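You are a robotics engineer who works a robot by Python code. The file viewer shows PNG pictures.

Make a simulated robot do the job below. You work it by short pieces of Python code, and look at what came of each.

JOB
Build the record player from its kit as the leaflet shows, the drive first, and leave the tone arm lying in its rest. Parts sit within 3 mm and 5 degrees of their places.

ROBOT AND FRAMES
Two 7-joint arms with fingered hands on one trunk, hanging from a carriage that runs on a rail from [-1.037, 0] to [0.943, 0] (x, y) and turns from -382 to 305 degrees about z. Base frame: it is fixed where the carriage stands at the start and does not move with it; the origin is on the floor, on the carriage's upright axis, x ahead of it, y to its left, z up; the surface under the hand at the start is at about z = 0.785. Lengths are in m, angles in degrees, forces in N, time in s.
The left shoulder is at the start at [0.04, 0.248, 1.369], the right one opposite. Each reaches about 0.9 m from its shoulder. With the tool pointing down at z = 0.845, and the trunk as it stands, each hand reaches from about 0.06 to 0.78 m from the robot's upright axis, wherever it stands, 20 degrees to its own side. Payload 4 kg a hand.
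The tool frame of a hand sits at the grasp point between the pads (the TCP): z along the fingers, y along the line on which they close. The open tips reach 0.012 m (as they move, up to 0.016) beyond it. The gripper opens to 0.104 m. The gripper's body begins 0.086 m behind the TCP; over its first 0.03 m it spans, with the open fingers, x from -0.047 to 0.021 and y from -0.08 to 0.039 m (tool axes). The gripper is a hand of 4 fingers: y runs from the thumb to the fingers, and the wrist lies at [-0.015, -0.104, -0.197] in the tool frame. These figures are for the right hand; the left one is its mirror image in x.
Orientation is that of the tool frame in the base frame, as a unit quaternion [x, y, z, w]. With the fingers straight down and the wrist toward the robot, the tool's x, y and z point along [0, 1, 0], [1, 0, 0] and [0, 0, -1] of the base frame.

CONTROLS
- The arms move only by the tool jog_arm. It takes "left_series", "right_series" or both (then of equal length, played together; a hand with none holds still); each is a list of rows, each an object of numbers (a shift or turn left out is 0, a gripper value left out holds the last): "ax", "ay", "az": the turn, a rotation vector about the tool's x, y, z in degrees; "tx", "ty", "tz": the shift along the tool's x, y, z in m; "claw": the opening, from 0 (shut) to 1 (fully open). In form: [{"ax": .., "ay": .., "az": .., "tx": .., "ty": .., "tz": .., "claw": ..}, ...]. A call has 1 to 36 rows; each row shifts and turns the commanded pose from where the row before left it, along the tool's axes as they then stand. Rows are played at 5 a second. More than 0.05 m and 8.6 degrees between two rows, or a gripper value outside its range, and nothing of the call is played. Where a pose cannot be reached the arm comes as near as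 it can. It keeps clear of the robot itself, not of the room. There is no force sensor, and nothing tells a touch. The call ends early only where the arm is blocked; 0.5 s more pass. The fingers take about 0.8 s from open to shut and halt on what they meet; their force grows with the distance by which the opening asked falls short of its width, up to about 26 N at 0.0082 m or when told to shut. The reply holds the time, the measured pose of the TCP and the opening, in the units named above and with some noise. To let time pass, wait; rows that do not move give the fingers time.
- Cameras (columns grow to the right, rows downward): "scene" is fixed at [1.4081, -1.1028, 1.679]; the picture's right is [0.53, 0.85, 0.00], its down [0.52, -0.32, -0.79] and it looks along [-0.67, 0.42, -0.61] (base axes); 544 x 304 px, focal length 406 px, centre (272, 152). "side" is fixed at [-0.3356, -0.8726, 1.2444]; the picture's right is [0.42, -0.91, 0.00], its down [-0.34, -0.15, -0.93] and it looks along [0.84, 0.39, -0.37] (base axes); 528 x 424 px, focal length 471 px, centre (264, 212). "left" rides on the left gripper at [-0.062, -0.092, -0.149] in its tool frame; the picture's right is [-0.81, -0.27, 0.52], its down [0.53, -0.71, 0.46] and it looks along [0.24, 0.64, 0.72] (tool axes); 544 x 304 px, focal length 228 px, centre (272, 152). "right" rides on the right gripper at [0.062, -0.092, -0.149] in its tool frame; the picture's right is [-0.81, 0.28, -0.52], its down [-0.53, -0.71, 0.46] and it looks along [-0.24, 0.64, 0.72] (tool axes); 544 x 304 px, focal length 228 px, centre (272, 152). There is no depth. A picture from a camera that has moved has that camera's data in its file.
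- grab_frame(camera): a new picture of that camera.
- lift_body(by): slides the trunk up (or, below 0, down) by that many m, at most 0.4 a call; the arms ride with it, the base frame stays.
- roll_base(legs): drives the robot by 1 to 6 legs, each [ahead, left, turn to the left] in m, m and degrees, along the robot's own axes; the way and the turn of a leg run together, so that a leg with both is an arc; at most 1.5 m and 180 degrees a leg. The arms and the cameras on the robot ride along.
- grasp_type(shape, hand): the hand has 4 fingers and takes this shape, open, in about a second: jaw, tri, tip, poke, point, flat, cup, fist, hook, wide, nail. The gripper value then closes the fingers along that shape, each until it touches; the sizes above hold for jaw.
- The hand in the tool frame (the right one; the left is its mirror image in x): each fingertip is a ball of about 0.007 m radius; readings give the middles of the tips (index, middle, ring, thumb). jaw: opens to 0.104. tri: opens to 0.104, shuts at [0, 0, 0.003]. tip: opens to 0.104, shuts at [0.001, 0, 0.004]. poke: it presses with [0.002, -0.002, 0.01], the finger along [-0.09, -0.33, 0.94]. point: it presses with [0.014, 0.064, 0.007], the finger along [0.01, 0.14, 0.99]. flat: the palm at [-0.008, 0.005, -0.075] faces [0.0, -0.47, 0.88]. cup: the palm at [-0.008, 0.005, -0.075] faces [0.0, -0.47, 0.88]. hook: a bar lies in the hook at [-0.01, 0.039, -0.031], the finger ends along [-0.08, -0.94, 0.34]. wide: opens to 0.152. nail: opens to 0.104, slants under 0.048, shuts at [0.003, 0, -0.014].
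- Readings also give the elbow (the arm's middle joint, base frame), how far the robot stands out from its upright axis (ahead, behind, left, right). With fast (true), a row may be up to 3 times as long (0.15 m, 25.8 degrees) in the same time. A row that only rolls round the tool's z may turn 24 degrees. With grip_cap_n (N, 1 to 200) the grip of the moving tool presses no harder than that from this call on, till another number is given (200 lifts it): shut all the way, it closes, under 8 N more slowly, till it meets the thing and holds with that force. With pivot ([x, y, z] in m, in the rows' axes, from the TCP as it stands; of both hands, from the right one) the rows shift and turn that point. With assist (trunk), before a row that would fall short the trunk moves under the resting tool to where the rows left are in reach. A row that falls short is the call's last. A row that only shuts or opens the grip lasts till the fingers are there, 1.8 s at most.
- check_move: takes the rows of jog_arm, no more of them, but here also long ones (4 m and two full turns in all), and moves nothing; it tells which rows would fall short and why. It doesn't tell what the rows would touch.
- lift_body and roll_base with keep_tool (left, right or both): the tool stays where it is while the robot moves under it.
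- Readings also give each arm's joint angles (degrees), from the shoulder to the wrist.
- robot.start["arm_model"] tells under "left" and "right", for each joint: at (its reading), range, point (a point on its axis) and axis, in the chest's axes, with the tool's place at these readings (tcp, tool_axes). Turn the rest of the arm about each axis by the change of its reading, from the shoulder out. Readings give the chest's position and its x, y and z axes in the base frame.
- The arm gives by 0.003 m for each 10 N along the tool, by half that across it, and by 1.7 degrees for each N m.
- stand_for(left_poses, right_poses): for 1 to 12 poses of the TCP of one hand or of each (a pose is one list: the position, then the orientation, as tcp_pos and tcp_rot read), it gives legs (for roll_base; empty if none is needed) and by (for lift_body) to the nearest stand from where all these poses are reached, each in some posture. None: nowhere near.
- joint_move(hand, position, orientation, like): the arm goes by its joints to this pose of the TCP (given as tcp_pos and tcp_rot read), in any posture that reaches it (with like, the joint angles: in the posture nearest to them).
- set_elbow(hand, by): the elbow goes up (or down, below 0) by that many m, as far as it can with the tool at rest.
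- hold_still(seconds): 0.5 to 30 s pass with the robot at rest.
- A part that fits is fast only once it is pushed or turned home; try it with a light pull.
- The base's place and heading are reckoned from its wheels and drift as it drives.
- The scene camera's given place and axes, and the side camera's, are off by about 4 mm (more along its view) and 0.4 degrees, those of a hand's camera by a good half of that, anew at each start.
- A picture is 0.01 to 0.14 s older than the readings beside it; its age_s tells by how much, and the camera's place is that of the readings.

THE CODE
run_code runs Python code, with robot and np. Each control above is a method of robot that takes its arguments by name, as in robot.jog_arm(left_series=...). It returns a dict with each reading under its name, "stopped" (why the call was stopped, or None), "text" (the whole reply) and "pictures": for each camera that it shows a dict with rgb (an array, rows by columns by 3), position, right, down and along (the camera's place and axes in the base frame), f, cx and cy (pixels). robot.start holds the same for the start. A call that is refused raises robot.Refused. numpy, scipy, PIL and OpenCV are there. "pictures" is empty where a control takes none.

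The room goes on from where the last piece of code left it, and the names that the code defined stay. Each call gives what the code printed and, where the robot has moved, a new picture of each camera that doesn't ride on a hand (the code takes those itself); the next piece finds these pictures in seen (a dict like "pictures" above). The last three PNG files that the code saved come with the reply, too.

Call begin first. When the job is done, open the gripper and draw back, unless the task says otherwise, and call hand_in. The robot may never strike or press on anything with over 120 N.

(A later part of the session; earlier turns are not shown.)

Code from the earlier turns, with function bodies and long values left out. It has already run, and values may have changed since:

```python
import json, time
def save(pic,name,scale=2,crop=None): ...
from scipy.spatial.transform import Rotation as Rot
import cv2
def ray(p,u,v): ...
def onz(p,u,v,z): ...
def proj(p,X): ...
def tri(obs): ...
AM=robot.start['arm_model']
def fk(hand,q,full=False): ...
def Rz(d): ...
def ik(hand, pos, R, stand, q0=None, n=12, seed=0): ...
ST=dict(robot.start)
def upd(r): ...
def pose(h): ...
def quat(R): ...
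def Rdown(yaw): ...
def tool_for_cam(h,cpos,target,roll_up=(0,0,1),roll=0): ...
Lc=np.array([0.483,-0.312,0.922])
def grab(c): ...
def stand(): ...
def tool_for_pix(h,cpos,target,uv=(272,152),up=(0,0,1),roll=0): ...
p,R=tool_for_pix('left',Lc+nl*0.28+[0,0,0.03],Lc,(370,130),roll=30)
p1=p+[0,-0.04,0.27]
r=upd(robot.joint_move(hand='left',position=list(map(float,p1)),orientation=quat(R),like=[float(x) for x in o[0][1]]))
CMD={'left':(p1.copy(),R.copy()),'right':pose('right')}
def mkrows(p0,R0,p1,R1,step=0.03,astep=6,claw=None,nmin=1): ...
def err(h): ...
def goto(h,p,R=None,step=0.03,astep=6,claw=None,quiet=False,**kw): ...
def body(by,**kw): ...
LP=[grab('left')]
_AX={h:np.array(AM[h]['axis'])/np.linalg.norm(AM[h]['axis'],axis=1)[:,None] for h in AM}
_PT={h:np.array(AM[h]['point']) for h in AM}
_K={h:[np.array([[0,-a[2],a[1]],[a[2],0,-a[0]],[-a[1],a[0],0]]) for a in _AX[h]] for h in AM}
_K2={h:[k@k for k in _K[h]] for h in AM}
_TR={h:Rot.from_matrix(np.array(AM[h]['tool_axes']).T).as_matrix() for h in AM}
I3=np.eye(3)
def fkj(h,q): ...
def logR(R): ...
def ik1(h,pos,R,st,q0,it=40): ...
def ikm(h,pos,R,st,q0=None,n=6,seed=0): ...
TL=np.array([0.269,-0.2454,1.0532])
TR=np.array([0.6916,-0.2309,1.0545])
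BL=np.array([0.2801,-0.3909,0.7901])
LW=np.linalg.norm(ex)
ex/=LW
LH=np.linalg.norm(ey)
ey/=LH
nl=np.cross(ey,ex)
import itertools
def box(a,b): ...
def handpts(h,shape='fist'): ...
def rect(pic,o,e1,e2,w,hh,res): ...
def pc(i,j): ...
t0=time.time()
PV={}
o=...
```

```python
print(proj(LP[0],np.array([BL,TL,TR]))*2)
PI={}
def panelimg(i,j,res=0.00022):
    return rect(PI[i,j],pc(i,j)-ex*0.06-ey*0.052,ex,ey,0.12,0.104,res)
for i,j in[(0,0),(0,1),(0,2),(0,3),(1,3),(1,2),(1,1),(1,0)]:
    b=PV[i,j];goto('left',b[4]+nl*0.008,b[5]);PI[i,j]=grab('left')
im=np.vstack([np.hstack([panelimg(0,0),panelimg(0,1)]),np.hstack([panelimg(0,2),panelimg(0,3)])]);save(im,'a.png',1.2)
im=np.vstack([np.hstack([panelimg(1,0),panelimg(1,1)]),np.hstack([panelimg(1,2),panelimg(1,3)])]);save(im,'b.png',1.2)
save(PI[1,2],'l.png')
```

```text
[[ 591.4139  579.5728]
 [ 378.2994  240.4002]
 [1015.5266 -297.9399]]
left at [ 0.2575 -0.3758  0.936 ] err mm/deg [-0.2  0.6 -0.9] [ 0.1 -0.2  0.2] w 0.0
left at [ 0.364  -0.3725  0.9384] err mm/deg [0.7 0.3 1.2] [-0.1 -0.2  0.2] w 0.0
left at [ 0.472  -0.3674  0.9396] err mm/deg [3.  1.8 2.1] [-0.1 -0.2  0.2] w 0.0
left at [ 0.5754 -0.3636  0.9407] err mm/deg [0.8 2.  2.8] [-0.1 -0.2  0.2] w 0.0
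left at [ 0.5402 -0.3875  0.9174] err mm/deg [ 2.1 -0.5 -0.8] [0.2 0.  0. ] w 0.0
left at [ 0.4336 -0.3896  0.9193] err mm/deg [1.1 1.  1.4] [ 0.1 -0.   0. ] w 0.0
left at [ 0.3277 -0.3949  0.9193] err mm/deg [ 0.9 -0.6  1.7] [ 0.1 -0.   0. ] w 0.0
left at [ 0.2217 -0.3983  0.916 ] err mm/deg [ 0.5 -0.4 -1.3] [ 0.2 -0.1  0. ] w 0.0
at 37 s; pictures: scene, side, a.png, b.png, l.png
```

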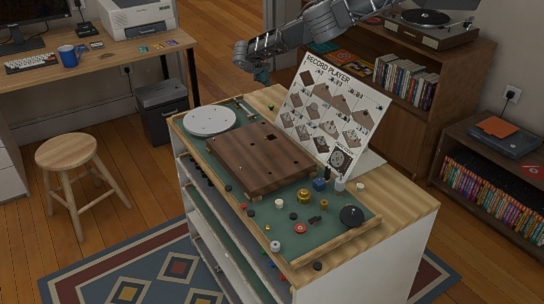

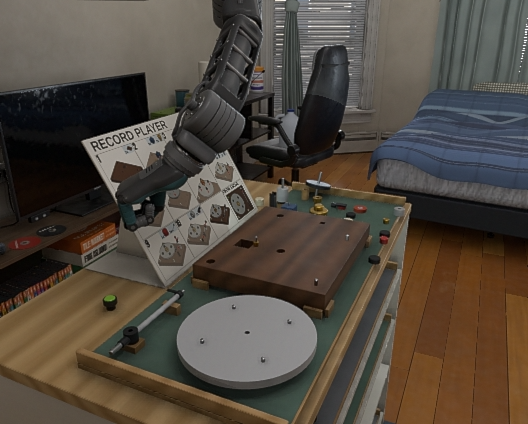

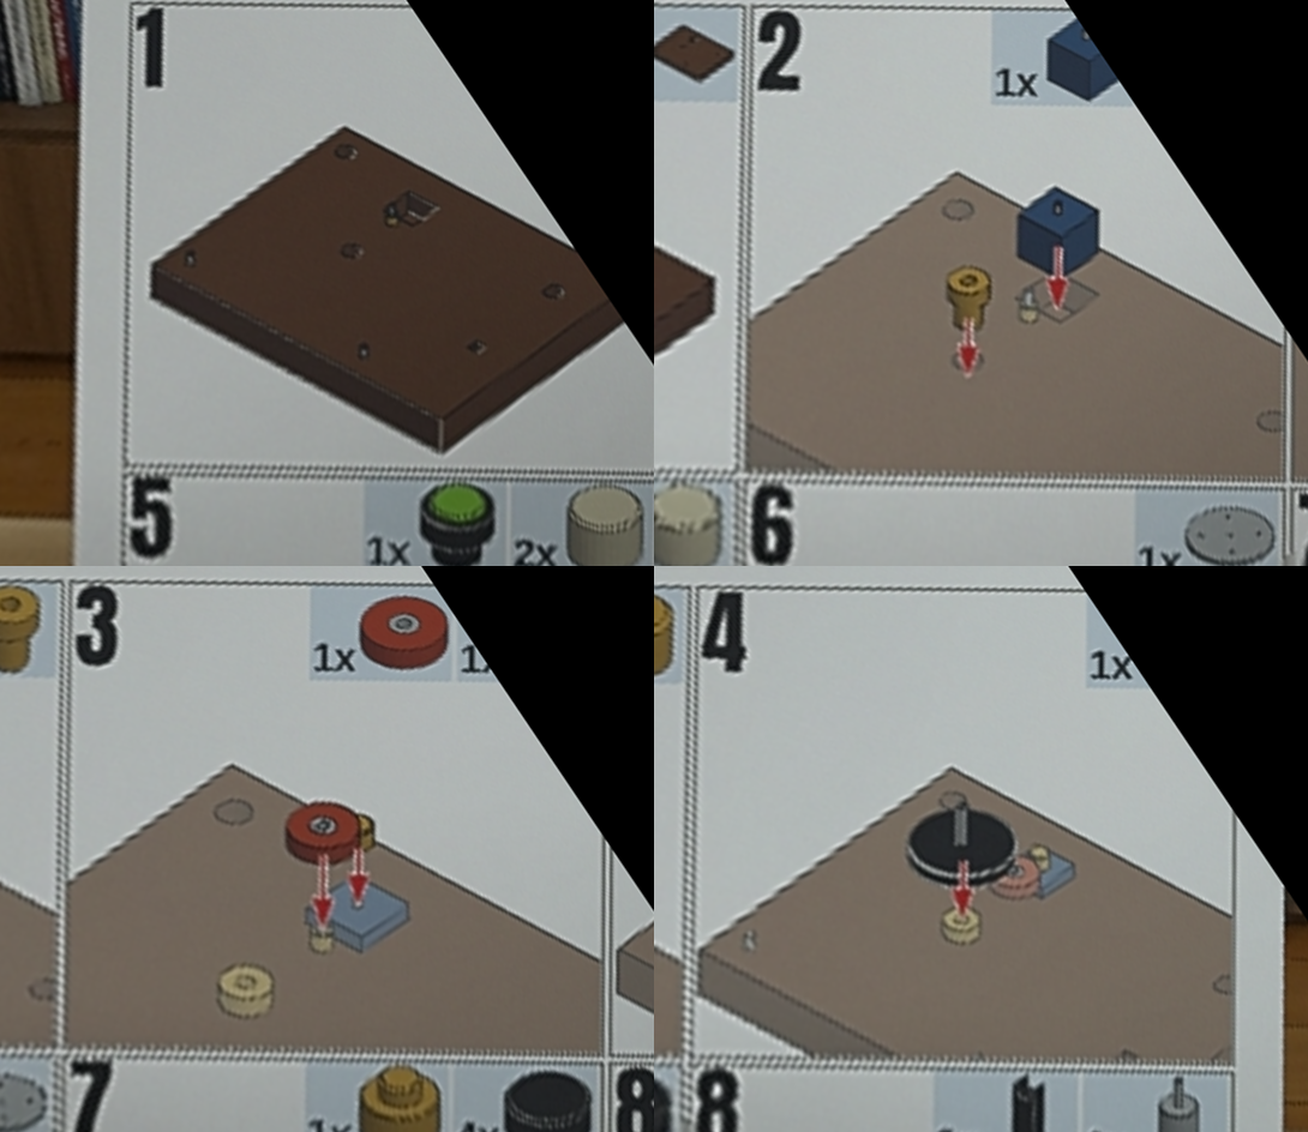

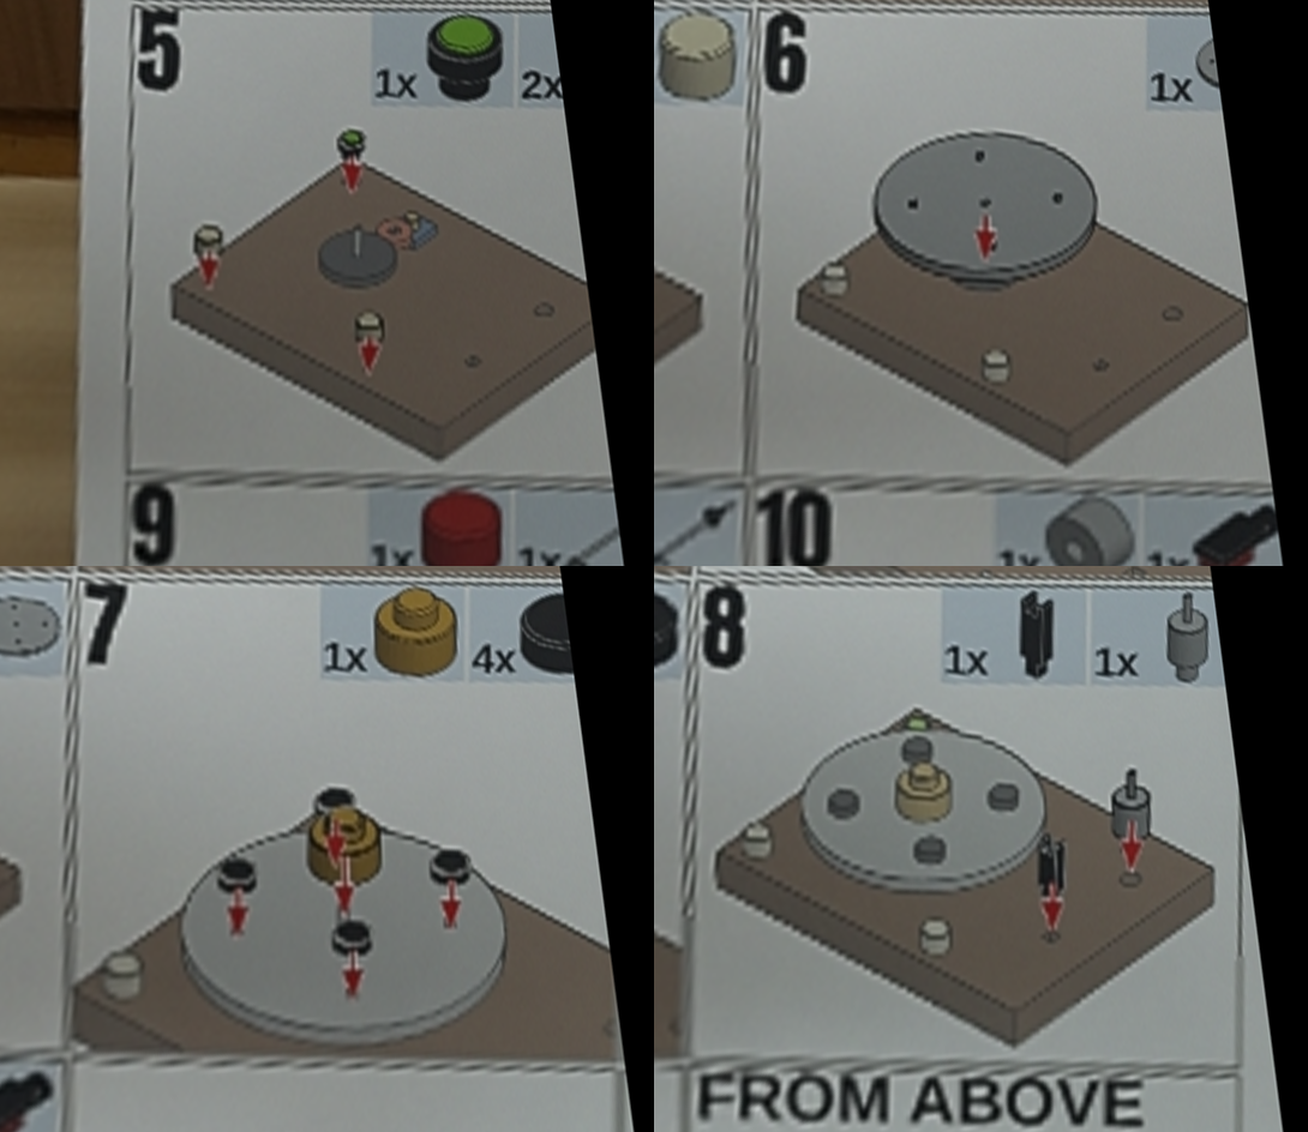

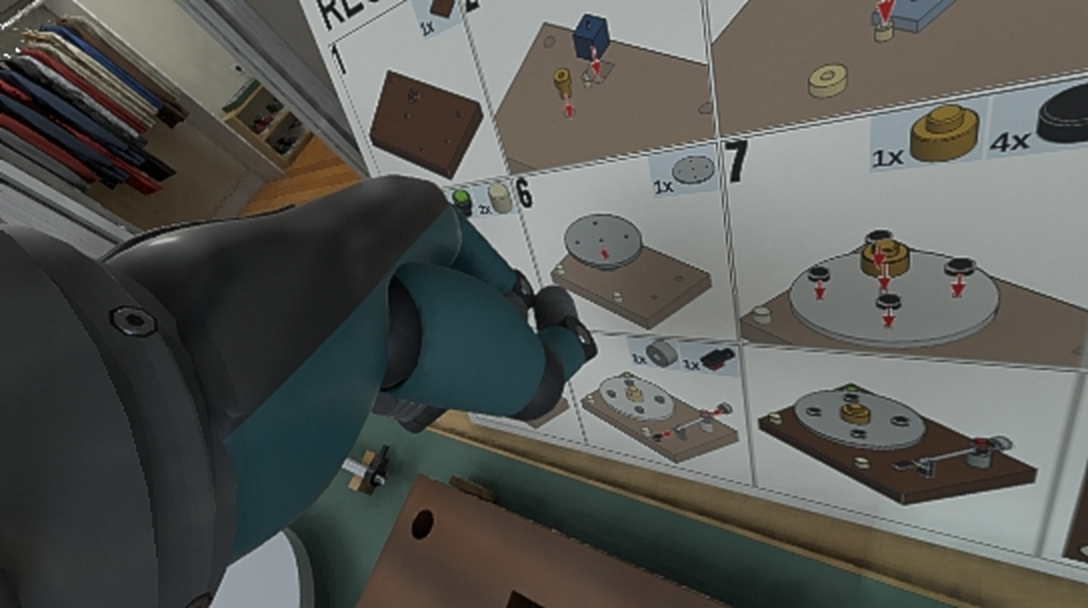

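```python
b=PV[2,1]
goto('left',CMD['left'][0]+[0.02,-0.03,0.03])
for i,j in[(2,0),(2,1),(2,2),(2,3)]:
    pp=b[4]+ex*LW*0.25*(j-1)+nl*0.006+([0.03,0,0] if j==0 else 0)
    goto('left',pp,b[5]);PI[i,j]=grab('left')
im=np.vstack([np.hstack([panelimg(2,0),panelimg(2,1)]),np.hstack([panelimg(2,2),panelimg(2,3)])]);save(im,'b.png',1.3)
save(PI[2,3],'l.png')
```

```text
left at [ 0.2405 -0.4268  0.9494] err mm/deg [-0.7  1.1  2.1] [-0.1  0.1 -0.1] w 0.0
left at [ 0.2606 -0.3931  0.9393] err mm/deg [ -3.4 -10.2   7.5] [ -3.2 -11.2  12. ] w 0.0
left at [ 0.33   -0.3754  0.9521] err mm/deg [-9.6  3.9 20. ] [ -3.3 -11.3  12.1] w 0.0
left at [ 0.4311 -0.349   0.9735] err mm/deg [-14.2  26.6  41. ] [ -3.3 -11.3  12. ] w 0.0
left at [ 0.5337 -0.3207  0.9916] err mm/deg [-17.2  51.3  58.8] [ -3.3 -11.2  12. ] w 0.0
at 44 s; pictures: scene, side, b.png, l.png
```

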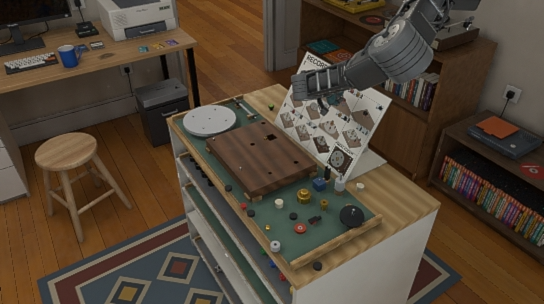

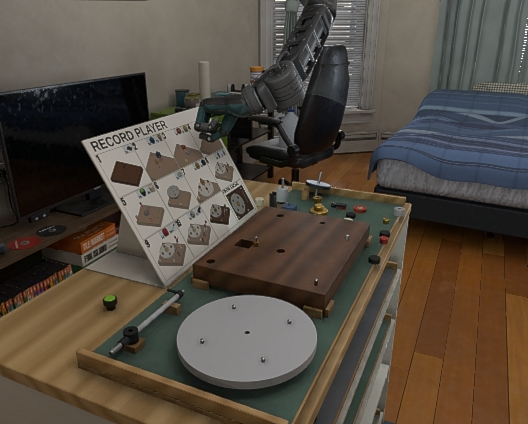

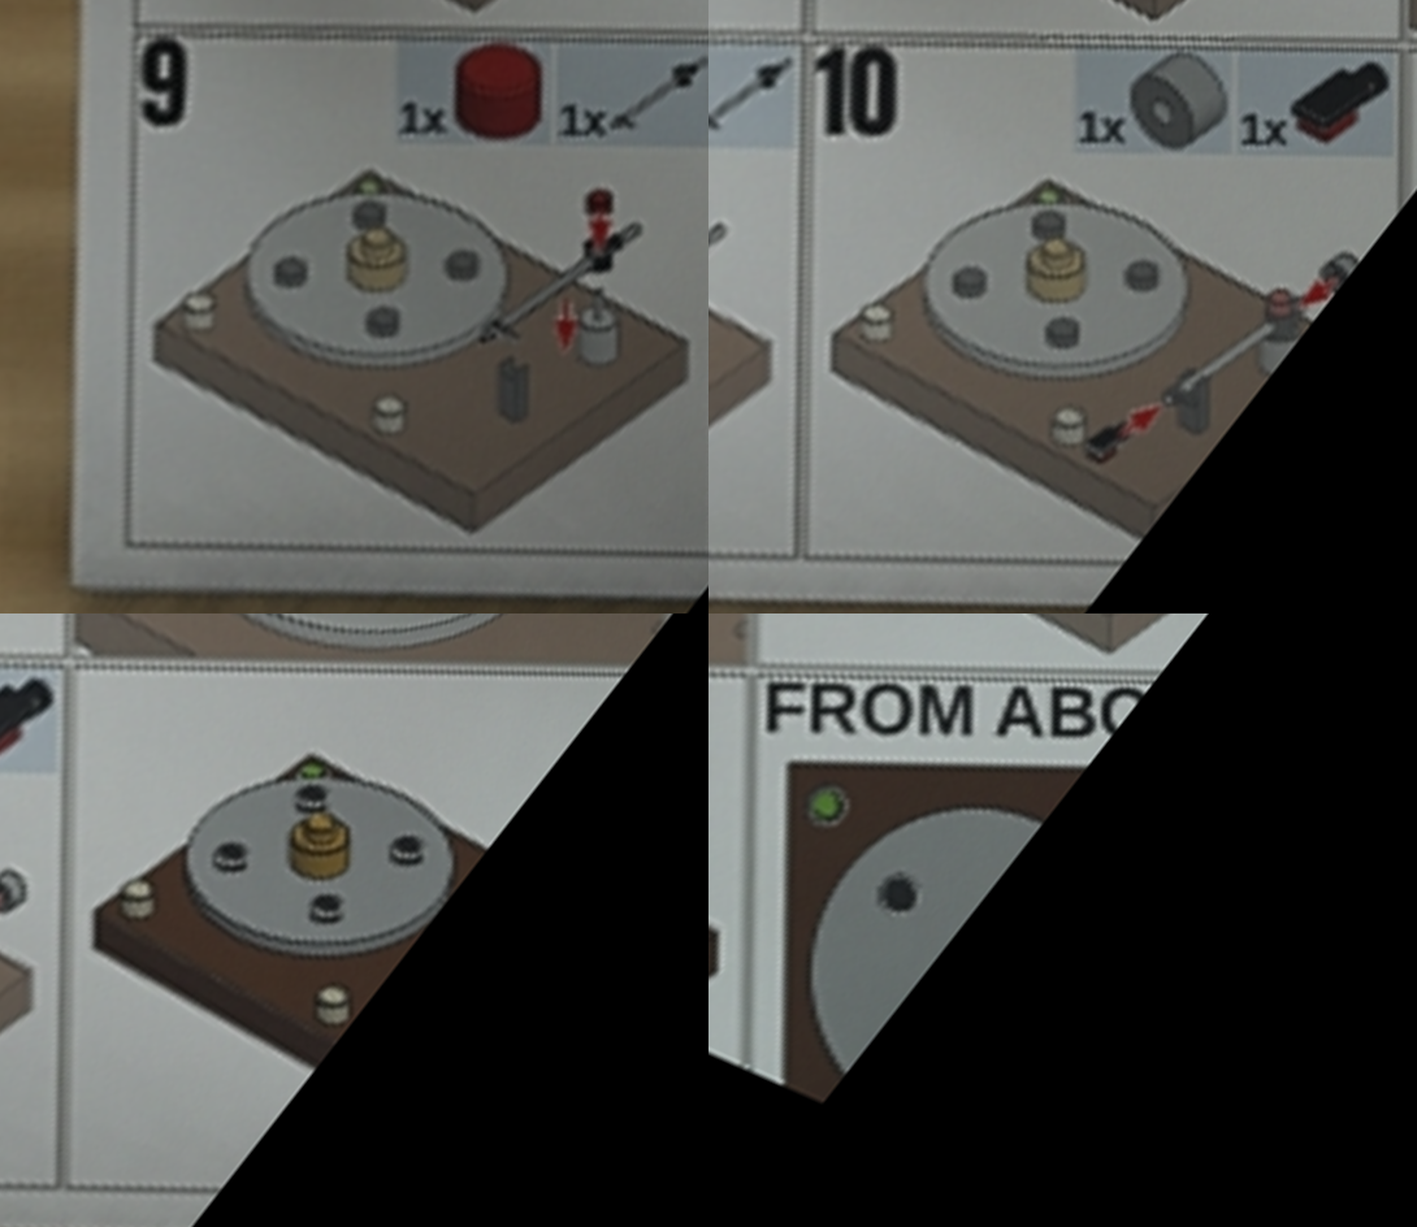

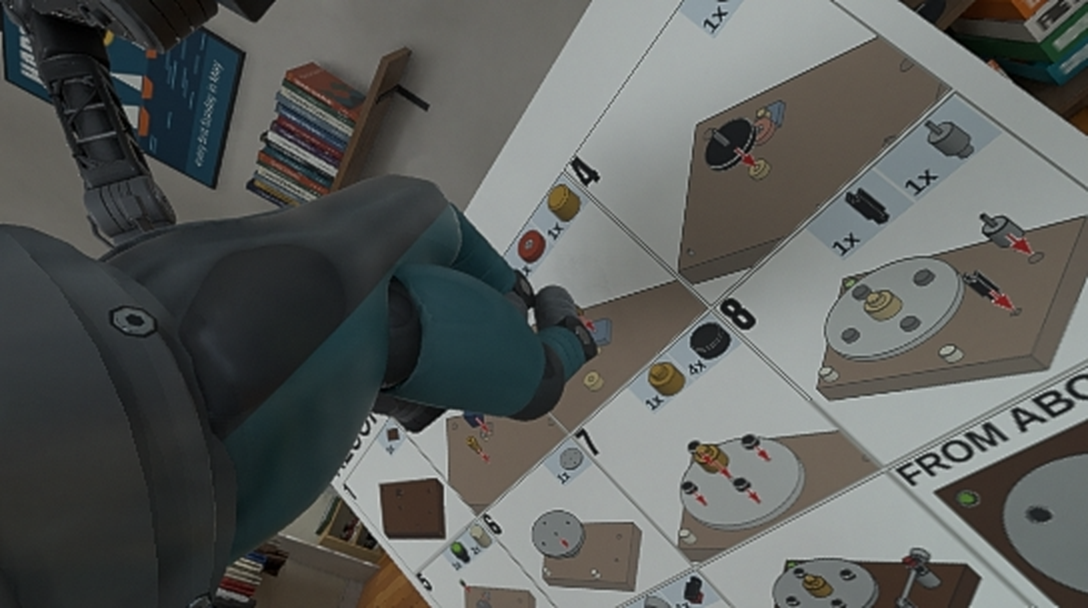

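```python
class Off(Exception): pass
LAST={}
def goto(h,p,R=None,step=0.03,astep=6,claw=None,quiet=False,tol=4,atol=1.5,check=True,**kw):
    p0,R0=CMD[h];p=np.array(p,float);R=R0 if R is None else R
    rows=mkrows(p0,R0,p,R,step,astep,claw)
    assert len(rows)<=36,len(rows)
    r=upd(robot.jog_arm(**{h+'_series':rows},**kw));LAST['r']=r
    CMD[h]=(p.copy(),R.copy());e=err(h)
    bad=r['stopped'] or np.linalg.norm(e[0])>tol or np.linalg.norm(e[1])>atol
    if not quiet or bad: print(h,'at',pose(h)[0],'err mm/deg',*e,'w',ST[h+'_width'])
    if bad:
        print([l for l in r['text'].split('\n') if not l.startswith(('left_','right_','chest','trunk','stands','robot x'))])
        CMD[h]=pose(h)
        if check: raise Off()
    return r
CMD['left']=pose('left')
rows=mkrows(*CMD['left'],CMD['left'][0]+nl*0.04,CMD['left'][1])
r=robot.check_move(left_series=rows);print(r)
goto('left',CMD['left'][0]+nl*0.04)
print(LAST['r']['text'])
```

```text
{'stopped': None, 'text': 'every row is in reach\nleft fingertips at the last pose, as now bent (base frame): [[0.562, -0.382, 1.056], [0.547, -0.387, 1.061], [0.535, -0.394, 1.069], [0.56, -0.345, 1.028]]', 'every row is in reach': '', 'left fingertips at the last pose, as now bent (base frame)': [[0.562, -0.382, 1.056], [0.547, -0.387, 1.061], [0.535, -0.394, 1.069], [0.56, -0.345, 1.028]], 'pictures': {}}
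left at [ 0.5351 -0.3573  1.0098] err mm/deg [ 0.3 -1.6 -1.2] [ 0.  -0.1  0.1] w 0.0
clock: 44.9
left_tcp_pos: [0.5351, -0.3573, 1.0098]
left_tcp_rot: [-0.049, 0.961, 0.192, -0.192]
left_width: 0.0
left_shape: fist
left_fingertips: [[-0.0064, -0.0048, -0.0577], [0.0101, -0.0083, -0.0576], [0.0245, -0.0106, -0.0633], [-0.0203, 0.0178, -0.0198]]
left_joint angles: [47.8, 65.4, -88.4, 101.1, -43.7, 64.4, 42.6]
left_elbow: [0.8878, -0.4687, 1.3355]
right_tcp_pos: [0.0539, -0.0048, 1.2104]
right_tcp_rot: [0.938, -0.347, 0.0, 0.0]
right_width: 0.1035
right_shape: jaw
right_fingertips: [[0.0069, 0.0584, 0.0027], [-0.0111, 0.0586, 0.0043], [-0.0277, 0.0584, -0.0003], [-0.0004, -0.0585, 0.0026]]
right_joint angles: [9.7, 137.0, -41.2, 143.3, 36.3, -15.0, 88.4]
right_elbow: [0.2082, 0.2979, 1.6693]
left joints allow a turn about the tool's z of: [180.0, -90.0]
trunk travel left (down, up): [-0.57, 0.193]
robot x, y, heading: [0.5915, -0.0015, -130.5]
stands out: [0.449, 0.094, 0.6, 0.562]
chest position: [0.5895, 0.0007, 1.4468]
chest axes: [[-0.6531, -0.7573, 0.0], [0.7573, -0.6531, -0.0001], [0.0001, -0.0001, 1.0]]
at 45 s; pictures: scene, side
```

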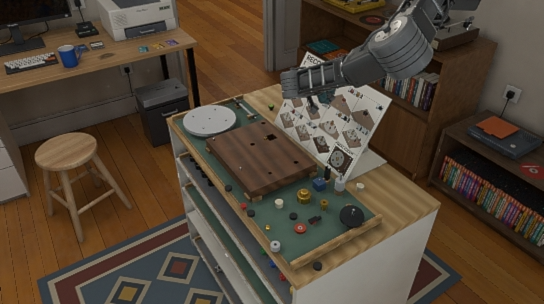

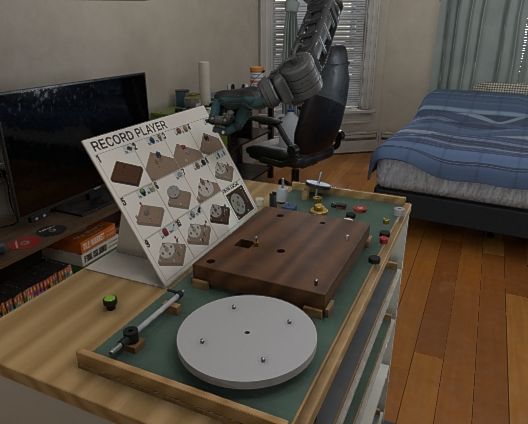

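```python
for i,j in[(2,3),(2,2),(2,1)]:
    pp=b[4]+ex*LW*0.25*(j-1)+nl*0.006+[0.01,0,0]
    goto('left',pp,b[5]);PI[i,j]=grab('left')
im=np.vstack([np.hstack([panelimg(2,0),panelimg(2,1)]),np.hstack([panelimg(2,2),panelimg(2,3)])]);save(im,'b.png',1.3)
save(PI[2,3],'l.png')
goto('left',CMD['left'][0]+[0.1,-0.08,0.08])
```

```text
left at [ 0.5603 -0.3748  0.9333] err mm/deg [-0.6 -2.8  0.5] [ 0.3 -0.   0. ] w 0.0
left at [ 0.4568 -0.3758  0.9315] err mm/deg [ 1.5 -0.2 -1. ] [ 0.  -0.2  0.2] w 0.0
left at [ 0.348  -0.382   0.9312] err mm/deg [-1.6 -2.7 -0.9] [-0.  -0.2  0.1] w 0.0
left at [ 0.4515 -0.462   1.0112] err mm/deg [ 1.9 -2.7 -0.9] [ 0.  -0.1  0.2] w 0.0
at 50 s; pictures: scene, side, b.png, l.png
```

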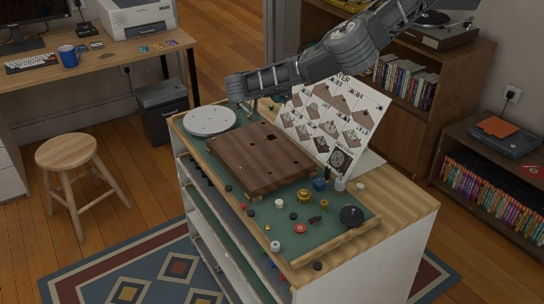

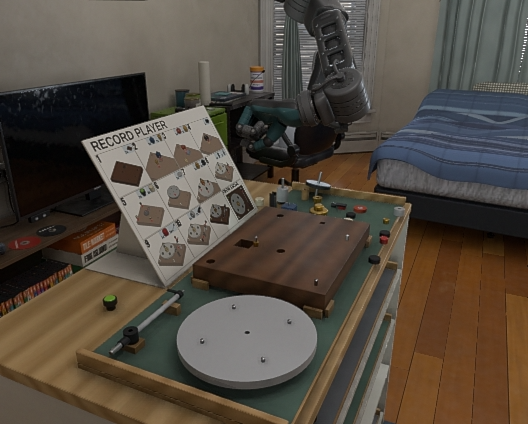

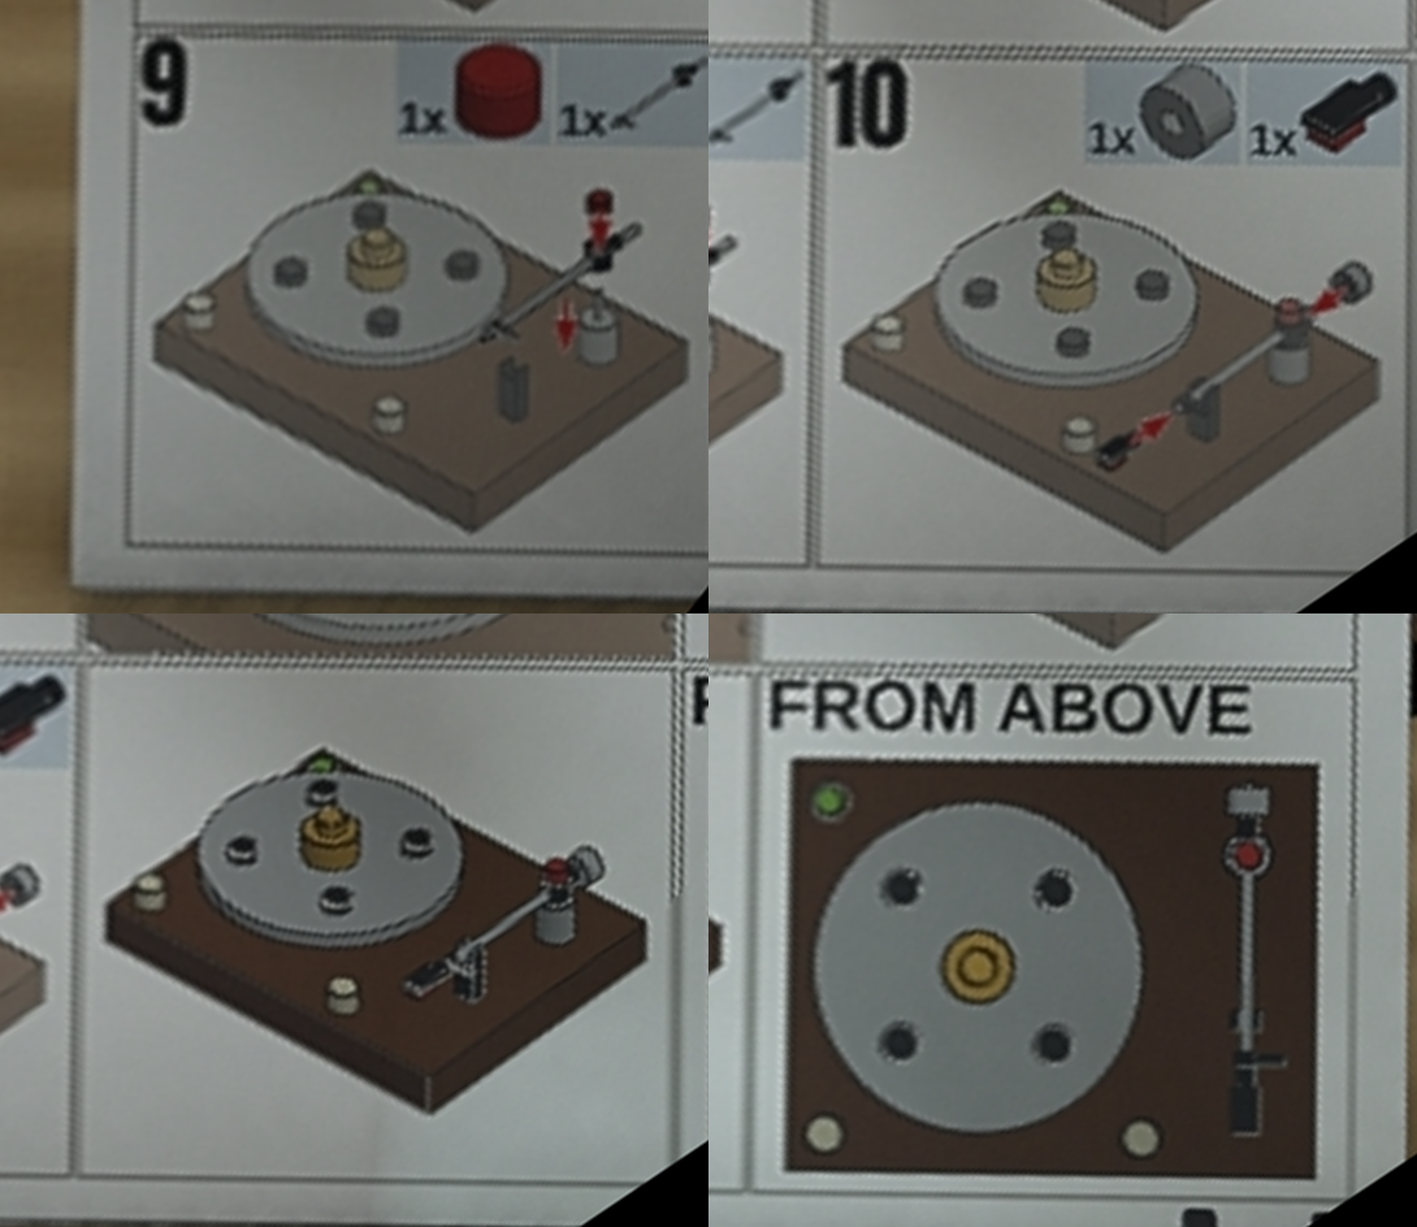

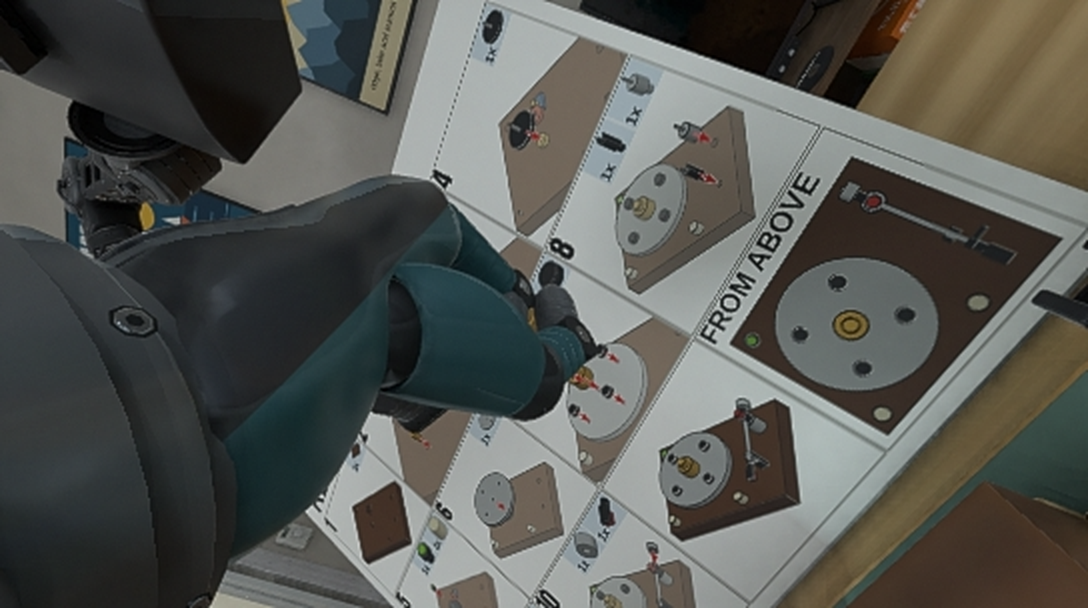

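```python
def dleaf(X):
    X=np.atleast_2d(X)-TL;a=np.clip(X@ex,0,LW);b=np.clip(X@ey,0,LH)
    return np.linalg.norm(X-a[:,None]*ex-b[:,None]*ey,axis=1)
def handsph(h,shape='jaw'):
    # spheres (x,y,z,r) of the right hand in tool frame
    s=[[0.062,-0.092,-0.149,0.03],[-0.015,-0.104,-0.197,0.06],[-0.015,-0.06,-0.15,0.05],[-0.012,-0.02,-0.10,0.045],[-0.012,0.02,-0.075,0.04]]
    if shape=='fist': s+=[[-0.01,0.015,-0.04,0.035],[0.01,-0.03,-0.05,0.025]]
    else: s+=[[0.006,0.05,0,0.014],[-0.028,0.05,0,0.014],[0,-0.05,0,0.014],[-0.012,0.045,-0.04,0.035],[0.0,-0.045,-0.05,0.022]]
    s=np.array(s)
    if h=='left': s[:,0]*=-1
    return s
def clear(h,p,R,sol=None,shape=None):
    s=handsph(h,shape or ST[h+'_shape']);X=s[:,:3]@R.T+p;d=(dleaf(X)-s[:,3]).min()
    if sol is not None:
        T=np.linspace(0,1,8)[:,None];Y=sol[2]*T+sol[3]*(1-T);d=min(d,(dleaf(Y)-(0.055+0.025*T[:,0])).min())
    return round(float(d),3),round(float((X[:,2]-s[:,3]).min()),3)
def pathcheck(h,p,R,start=None,q=None,st=None):
    p0,R0=start or CMD[h];q=q if q is not None else ST[h+'_joint angles'];st=st or stand()
    rv=logR(R0.T@R);n=int(max(2,np.linalg.norm(p-p0)/0.04,np.degrees(np.linalg.norm(rv))/10));mc=9;mz=9;mm=99
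    for k in range(1,n+1):
        pk=p0+(p-p0)*k/n;Rk=R0@Rot.from_rotvec(rv*k/n).as_matrix();o=ik1(h,pk,Rk,st,q,it=14)
        if o is None: return None
        q=o[1];c=clear(h,pk,Rk,o);mc=min(mc,c[0]);mz=min(mz,c[1]);mm=min(mm,o[0])
    return mc,mz,mm,q
def go(h,p,R=None,minclear=0.015,**kw):
    p=np.array(p,float);R=CMD[h][1] if R is None else R
    pc_=pathcheck(h,p,R)
    if pc_ is not None and pc_[0]<minclear: raise Off('leaflet clearance %s'%(pc_,))
    rows=mkrows(*CMD[h],p,R,kw.get('step',0.03),kw.get('astep',6))
    t=robot.check_move(**{h+'_series':rows})['text']
    if not t.startswith('every row is in reach'): raise Off(t)
    return goto(h,p,R,**kw)
def viewpose(h,T,az,el,d,uv=None,roll=0):
    # camera at azimuth az (direction from target to camera), elevation el
    uv=uv or ((400,140) if h=='left' else (144,140))
    a,e=np.radians([az,el]);c=np.array(T)+d*np.array([np.cos(a)*np.cos(e),np.sin(a)*np.cos(e),np.sin(e)])
    up=-np.array([np.cos(a),np.sin(a),0])*np.sin(e)+np.array([0,0,np.cos(e)])
    return tool_for_pix(h,c,T,uv,up=up,roll=roll)
for T in[(0.8,-0.55,0.8),(0.47,-0.57,0.84),(0.17,-0.55,0.8)]:
  for az in(90,45,0,-45,-90,180):
    out=[]
    for roll in(-40,0,40):
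        p,R=viewpose('left',T,az,65,0.27,roll=roll);o=ikm('left',p,R,stand(),ST['left_joint angles'],n=1)
        out.append((o[0][0],clear('left',p,R,o[0])) if o else None)
    print(T,az,out)
```

```text
(0.8, -0.55, 0.8) 90 [(19.5, (0.106, 0.858)), None, None]
(0.8, -0.55, 0.8) 45 [(12.2, (0.241, 0.858)), (27.4, (0.246, 0.885)), (41.1, (0.246, 0.917))]
(0.8, -0.55, 0.8) 0 [(52.1, (0.313, 0.858)), (63.4, (0.321, 0.885)), (61.2, (0.297, 0.917))]
(0.8, -0.55, 0.8) -45 [(37.9, (0.317, 0.858)), (47.6, (0.305, 0.885)), (58.7, (0.263, 0.917))]
(0.8, -0.55, 0.8) -90 [(31.5, (0.276, 0.858)), (45.9, (0.247, 0.885)), (41.3, (0.203, 0.917))]
(0.8, -0.55, 0.8) 180 [(45.2, (0.096, 0.858)), (36.8, (0.088, 0.885)), (29.7, (0.139, 0.917))]
(0.47, -0.57, 0.84) 90 [(27.0, (0.079, 0.898)), (24.8, (0.005, 0.925)), (13.8, (0.171, 0.957))]
(0.47, -0.57, 0.84) 45 [(11.3, (0.159, 0.898)), (37.9, (0.206, 0.925)), (41.7, (0.207, 0.957))]
(0.47, -0.57, 0.84) 0 [(56.8, (0.25, 0.898)), (18.6, (0.099, 0.925)), (42.3, (0.183, 0.957))]
(0.47, -0.57, 0.84) -45 [(24.9, (0.288, 0.898)), (37.3, (0.27, 0.925)), (49.0, (0.274, 0.957))]
(0.47, -0.57, 0.84) -90 [None, None, (16.5, (0.231, 0.957))]
(0.47, -0.57, 0.84) 180 [(19.1, (0.124, 0.898)), (26.2, (0.113, 0.925)), (20.7, (0.141, 0.957))]
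(0.17, -0.55, 0.8) 90 [None, (17.3, (0.087, 0.885)), (19.1, (0.13, 0.917))]
(0.17, -0.55, 0.8) 45 [(34.2, (0.114, 0.858)), (38.9, (0.159, 0.885)), (34.9, (0.163, 0.917))]
(0.17, -0.55, 0.8) 0 [(34.2, (0.204, 0.858)), None, None]
(0.17, -0.55, 0.8) -45 [None, None, None]
(0.17, -0.55, 0.8) -90 [None, None, None]
(0.17, -0.55, 0.8) 180 [None, None, None]
at 50 s; pictures: none, as the robot has not moved
```

```python
SV=[]
def shot(h='left',tag=''):
    c=grab(h);c=dict(c);c['tool']=pose(h);c['cmd']=CMD[h];c['h']=h;c['tag']=tag;c['shape']=ST[h+'_shape'];c['q']=ST[h+'_joint angles'];c['stand']=stand();c['w']=ST[h+'_width'];SV.append(c);return c
p,R=viewpose('left',(0.76,-0.55,0.8),0,70,0.33,roll=20)
go('left',p+[0,0,0.05],R)
for T,az,el,d in[((0.76,-0.55,0.8),0,70,0.33),((0.76,-0.47,0.8),0,65,0.27),((0.76,-0.65,0.8),0,65,0.27),((0.55,-0.6,0.84),10,65,0.27)]:
    p,R=viewpose('left',T,az,el,d,roll=20);go('left',p,R);shot()
save(SV[0],'a.png',2.5);save(SV[1],'b.png',2.5);save(SV[2],'c.png',2.5)
```

```text
left at [ 0.8288 -0.6494  1.0065] err mm/deg [-0.7 -2.3 -1.3] [-0.1  0.3 -0. ] w 0.0
left at [ 0.8272 -0.6502  0.9578] err mm/deg [-2.3 -3.1 -0. ] [ 0.3  0.  -0. ] w 0.0
left at [ 0.8172 -0.5716  0.8969] err mm/deg [-0.4 -4.5  0.1] [ 0.  -0.1  0. ] w 0.0
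['clock: 57.3', "left joints allow a turn about the tool's z of: [0.0, 0.0]"]
Traceback (most recent call last):
  File "code14", line 8, in <module>
    p,R=viewpose('left',T,az,el,d,roll=20);go('left',p,R);shot()
                                           ~~^^^^^^^^^^^^
  File "code13", line 33, in go
    return goto(h,p,R,**kw)
  File "code11", line 15, in goto
    if check: raise Off()
              ^^^^^^^^^^^
Off
at 57 s; pictures: scene, side
```

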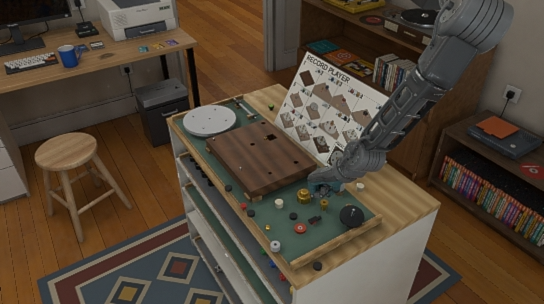

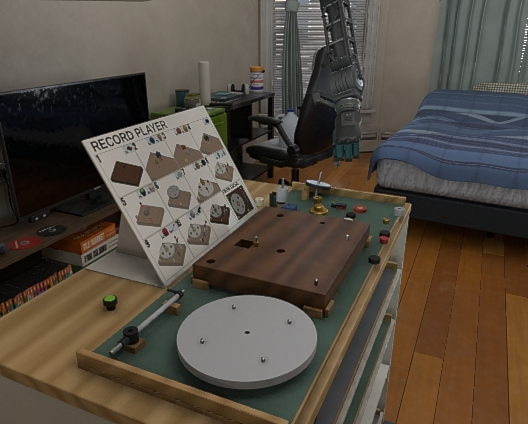

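```python
def fkb(h,q=None):
    a,b,_,_=fkj(h,q if q is not None else ST[h+'_joint angles']);A=np.array(ST['chest axes']).T
    return A@a+ST['chest position'],A@b
def gray(c): return cv2.cvtColor(np.asarray(c['rgb']),cv2.COLOR_RGB2GRAY).astype(np.float32)
ref=shot();p0,R0=CMD['left']
def shift(a,b,sl=(slice(40,220),slice(330,500))):
    w=np.eye(2,3,dtype=np.float32)
    _,w=cv2.findTransformECC(gray(a)[sl],gray(b)[sl],w,cv2.MOTION_TRANSLATION,(3,100,1e-6),None,3);return w[:,2]
for d in[(0,0,0),(0,0,0),(0,0,0.02),(0,0,0.02),(0.02,0,0),(0,0.02,0),(0,-0.02,0),(0,0,0)]:
    if any(d): goto('left',p0+d,quiet=True,tol=8)
    goto('left',p0,quiet=True,tol=8);c=grab('left')
    print(d,err('left'),'fk',(fkb('left')[0]-p0)*1000,'cam',(c['position']-ref['position'])*1000,'px',shift(ref,c))
save(SV[0],'a.png',2.5);save(SV[1],'b.png',2.5)
```

```text
(0, 0, 0) (array([ 0. , -0.1,  0. ]), array([0., 0., 0.])) fk [-1.5408 -0.5291  0.6165] cam [-0.1 -0.1  0. ] px [ 0.3584 -0.0188]
(0, 0, 0) (array([-0.1, -0.1,  0. ]), array([0., 0., 0.])) fk [-1.5408 -0.5291  0.6165] cam [-0.1 -0.1  0.1] px [0.4267 0.0327]
(0, 0, 0.02) (array([-0.6,  3.1,  1.5]), array([0., 0., 0.])) fk [-1.4533  1.9197  2.1715] cam [-1.2  2.4  0.4] px [-2.0184  1.3896]
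(0, 0, 0.02) (array([0.3, 3.2, 1.6]), array([0., 0., 0.])) fk [0.2723 1.2159 2.4551] cam [-1.8  1.5  1.3] px [-1.1171  0.4614]
(0.02, 0, 0) (array([ 0.3,  3.2, -1.4]), array([0., 0., 0.])) fk [-1.0342  3.5684 -0.2561] cam [-1.   2.6 -0.1] px [-3.315   0.3976]
(0, 0.02, 0) (array([ 0.6,  3.2, -0.7]), array([0., 0., 0.])) fk [-0.0234  2.6717  0.3837] cam [ 1.4  3.1 -1.1] px [-3.5105 -0.9554]
(0, -0.02, 0) (array([2.1, 3.2, 1.8]), array([-0.1, -0.1,  0. ])) fk [0.1943 1.6047 2.9837] cam [-0.1  1.3  1.8] px [-1.913  0.318]
(0, 0, 0) (array([2.4, 3.6, 1.4]), array([0., 0., 0.])) fk [0.6101 2.4016 1.9576] cam [0.2 1.6 1.6] px [-2.7287  0.2148]
at 65 s; pictures: scene, side, a.png, b.png
```

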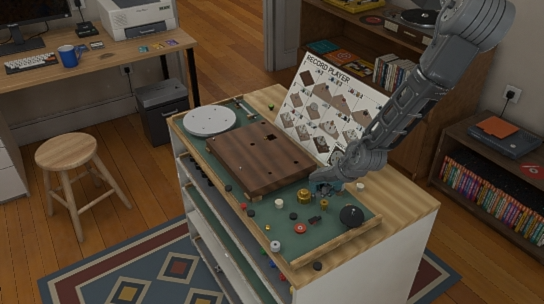

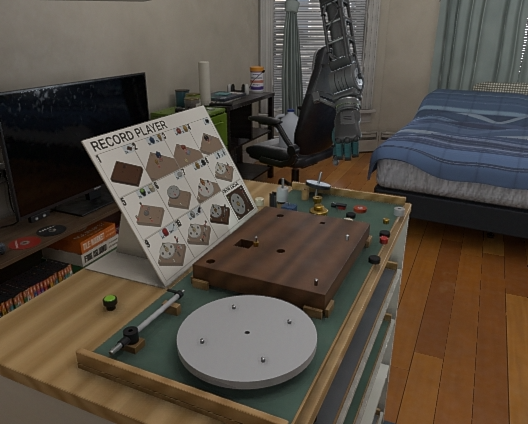

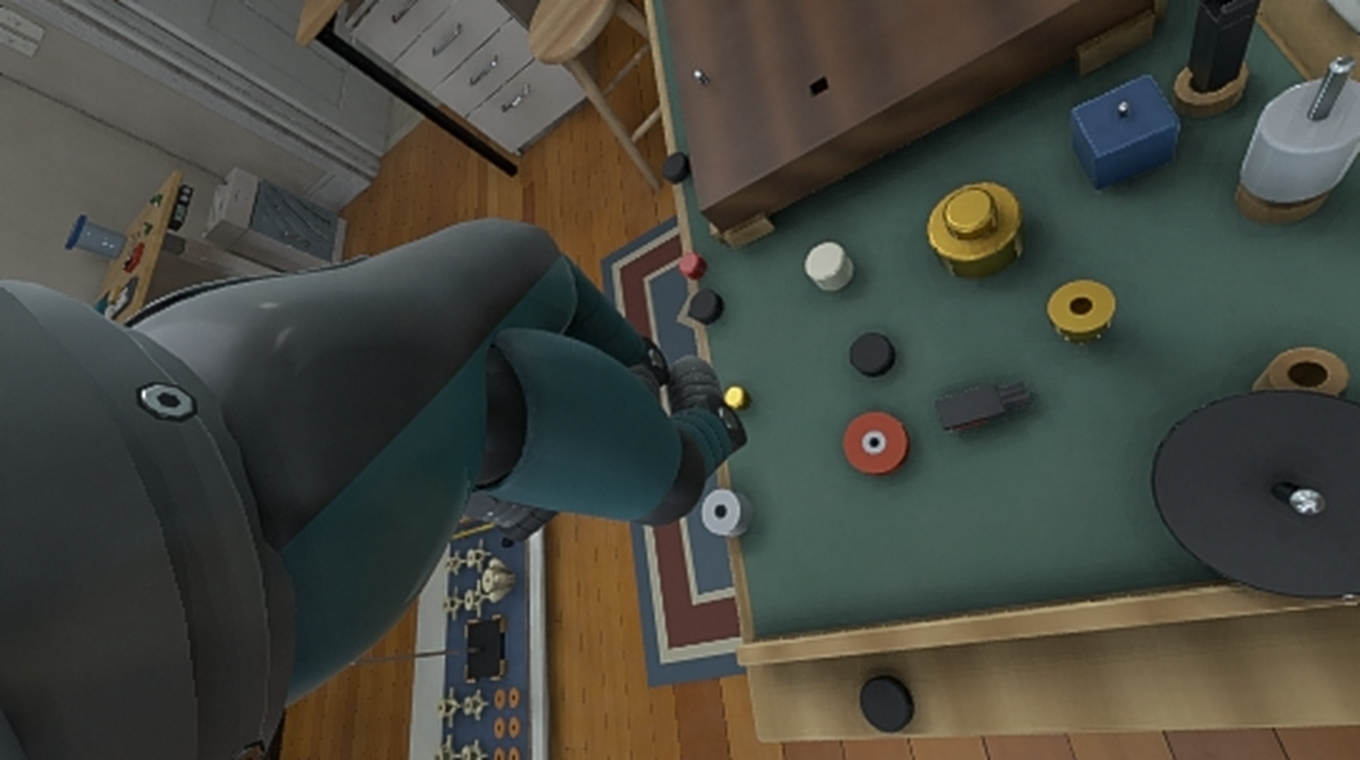

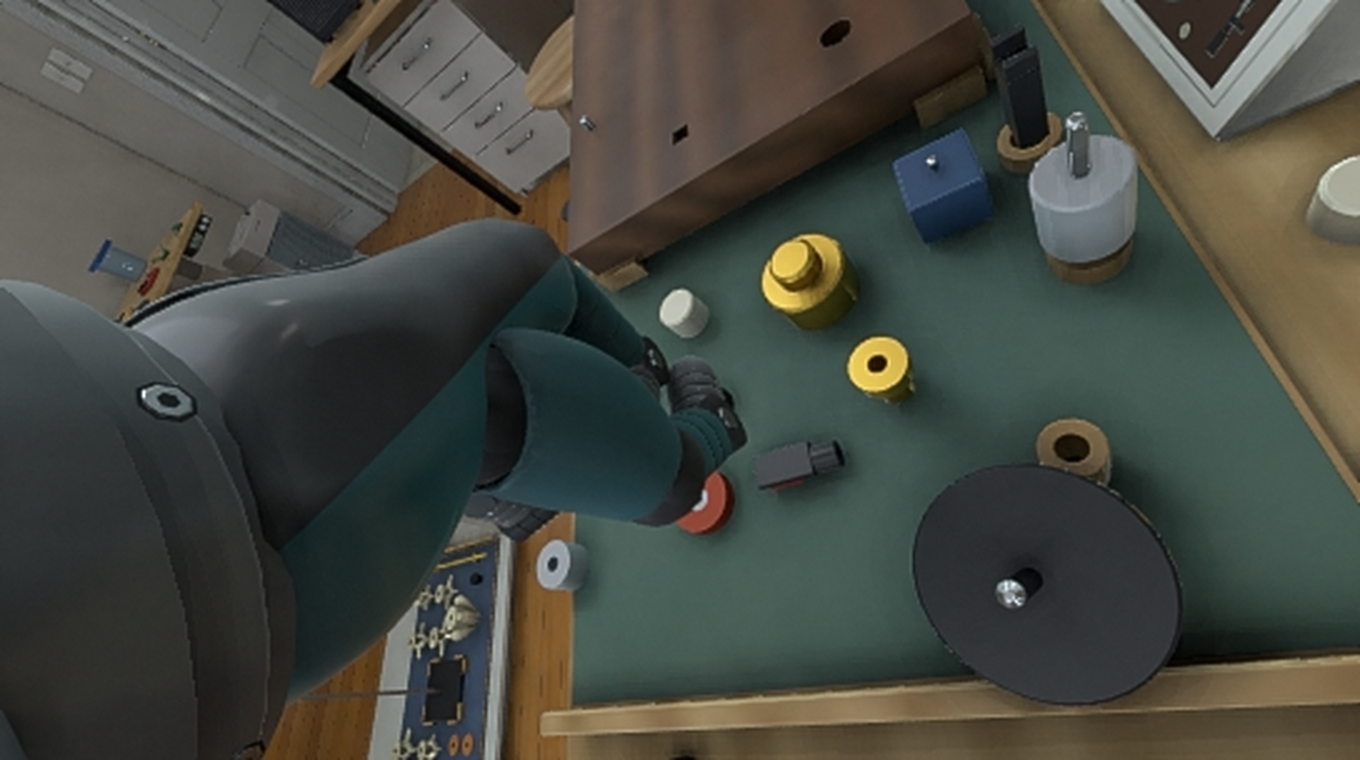

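```python
import functools
goto.__defaults__=(None,0.03,6,None,False,7,1.5,True)
def findview(h,T,az,el,d,zmin=0.895,rolls=(20,0,40,-20,60,-40,80),uv=None,mm=12):
    for roll in rolls:
        p,R=viewpose(h,T,az,el,d,uv=uv,roll=roll)
        c=pathcheck(h,p,R)
        if c and c[0]>0.025 and c[2]>mm and clear(h,p,R)[1]>zmin and c[1]>min(zmin,clear(h,*CMD[h])[1])-0.005: return p,R
    return None
def survey(lst,h='left',**kw):
    for T,az,el,d in lst:
        v=findview(h,T,az,el,d,**kw)
        if v is None: print('no view',T,az,el,d);continue
        try: go(h,*v,quiet=True)
        except Off as e: print('off',str(e)[:200]);continue
        shot(h);print(len(SV)-1,T,az,el,d,err(h)[0])
go('left',CMD['left'][0]+[0,0,0.03])
survey([((0.77,-0.66,0.8),10,65,0.29),((0.79,-0.62,0.8),-30,45,0.3),((0.79,-0.5,0.81),-20,35,0.3),((0.79,-0.48,0.81),-70,45,0.3),((0.78,-0.6,0.8),-80,70,0.3),((0.76,-0.42,0.81),-60,65,0.28)])
for k,n in zip((3,4,5),'abc'): save(SV[k],n+'.png',2.5,(220,0,544,304))
```

```text
left at [ 0.8185 -0.5685  0.9269] err mm/deg [ 1.3  3.1 -0. ] [0. 0. 0.] w 0.0
2 (0.77, -0.66, 0.8) 10 65 0.29 [0.2 0.9 0.7]
no view (0.79, -0.62, 0.8) -30 45 0.3
3 (0.79, -0.5, 0.81) -20 35 0.3 [-0.1  2.3  0.5]
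4 (0.79, -0.48, 0.81) -70 45 0.3 [0.1 3.5 2.1]
5 (0.78, -0.6, 0.8) -80 70 0.3 [ 1.6  3.1 -1.8]
6 (0.76, -0.42, 0.81) -60 65 0.28 [0.7 1.  0.2]
at 76 s; pictures: scene, side, a.png, b.png, c.png
```

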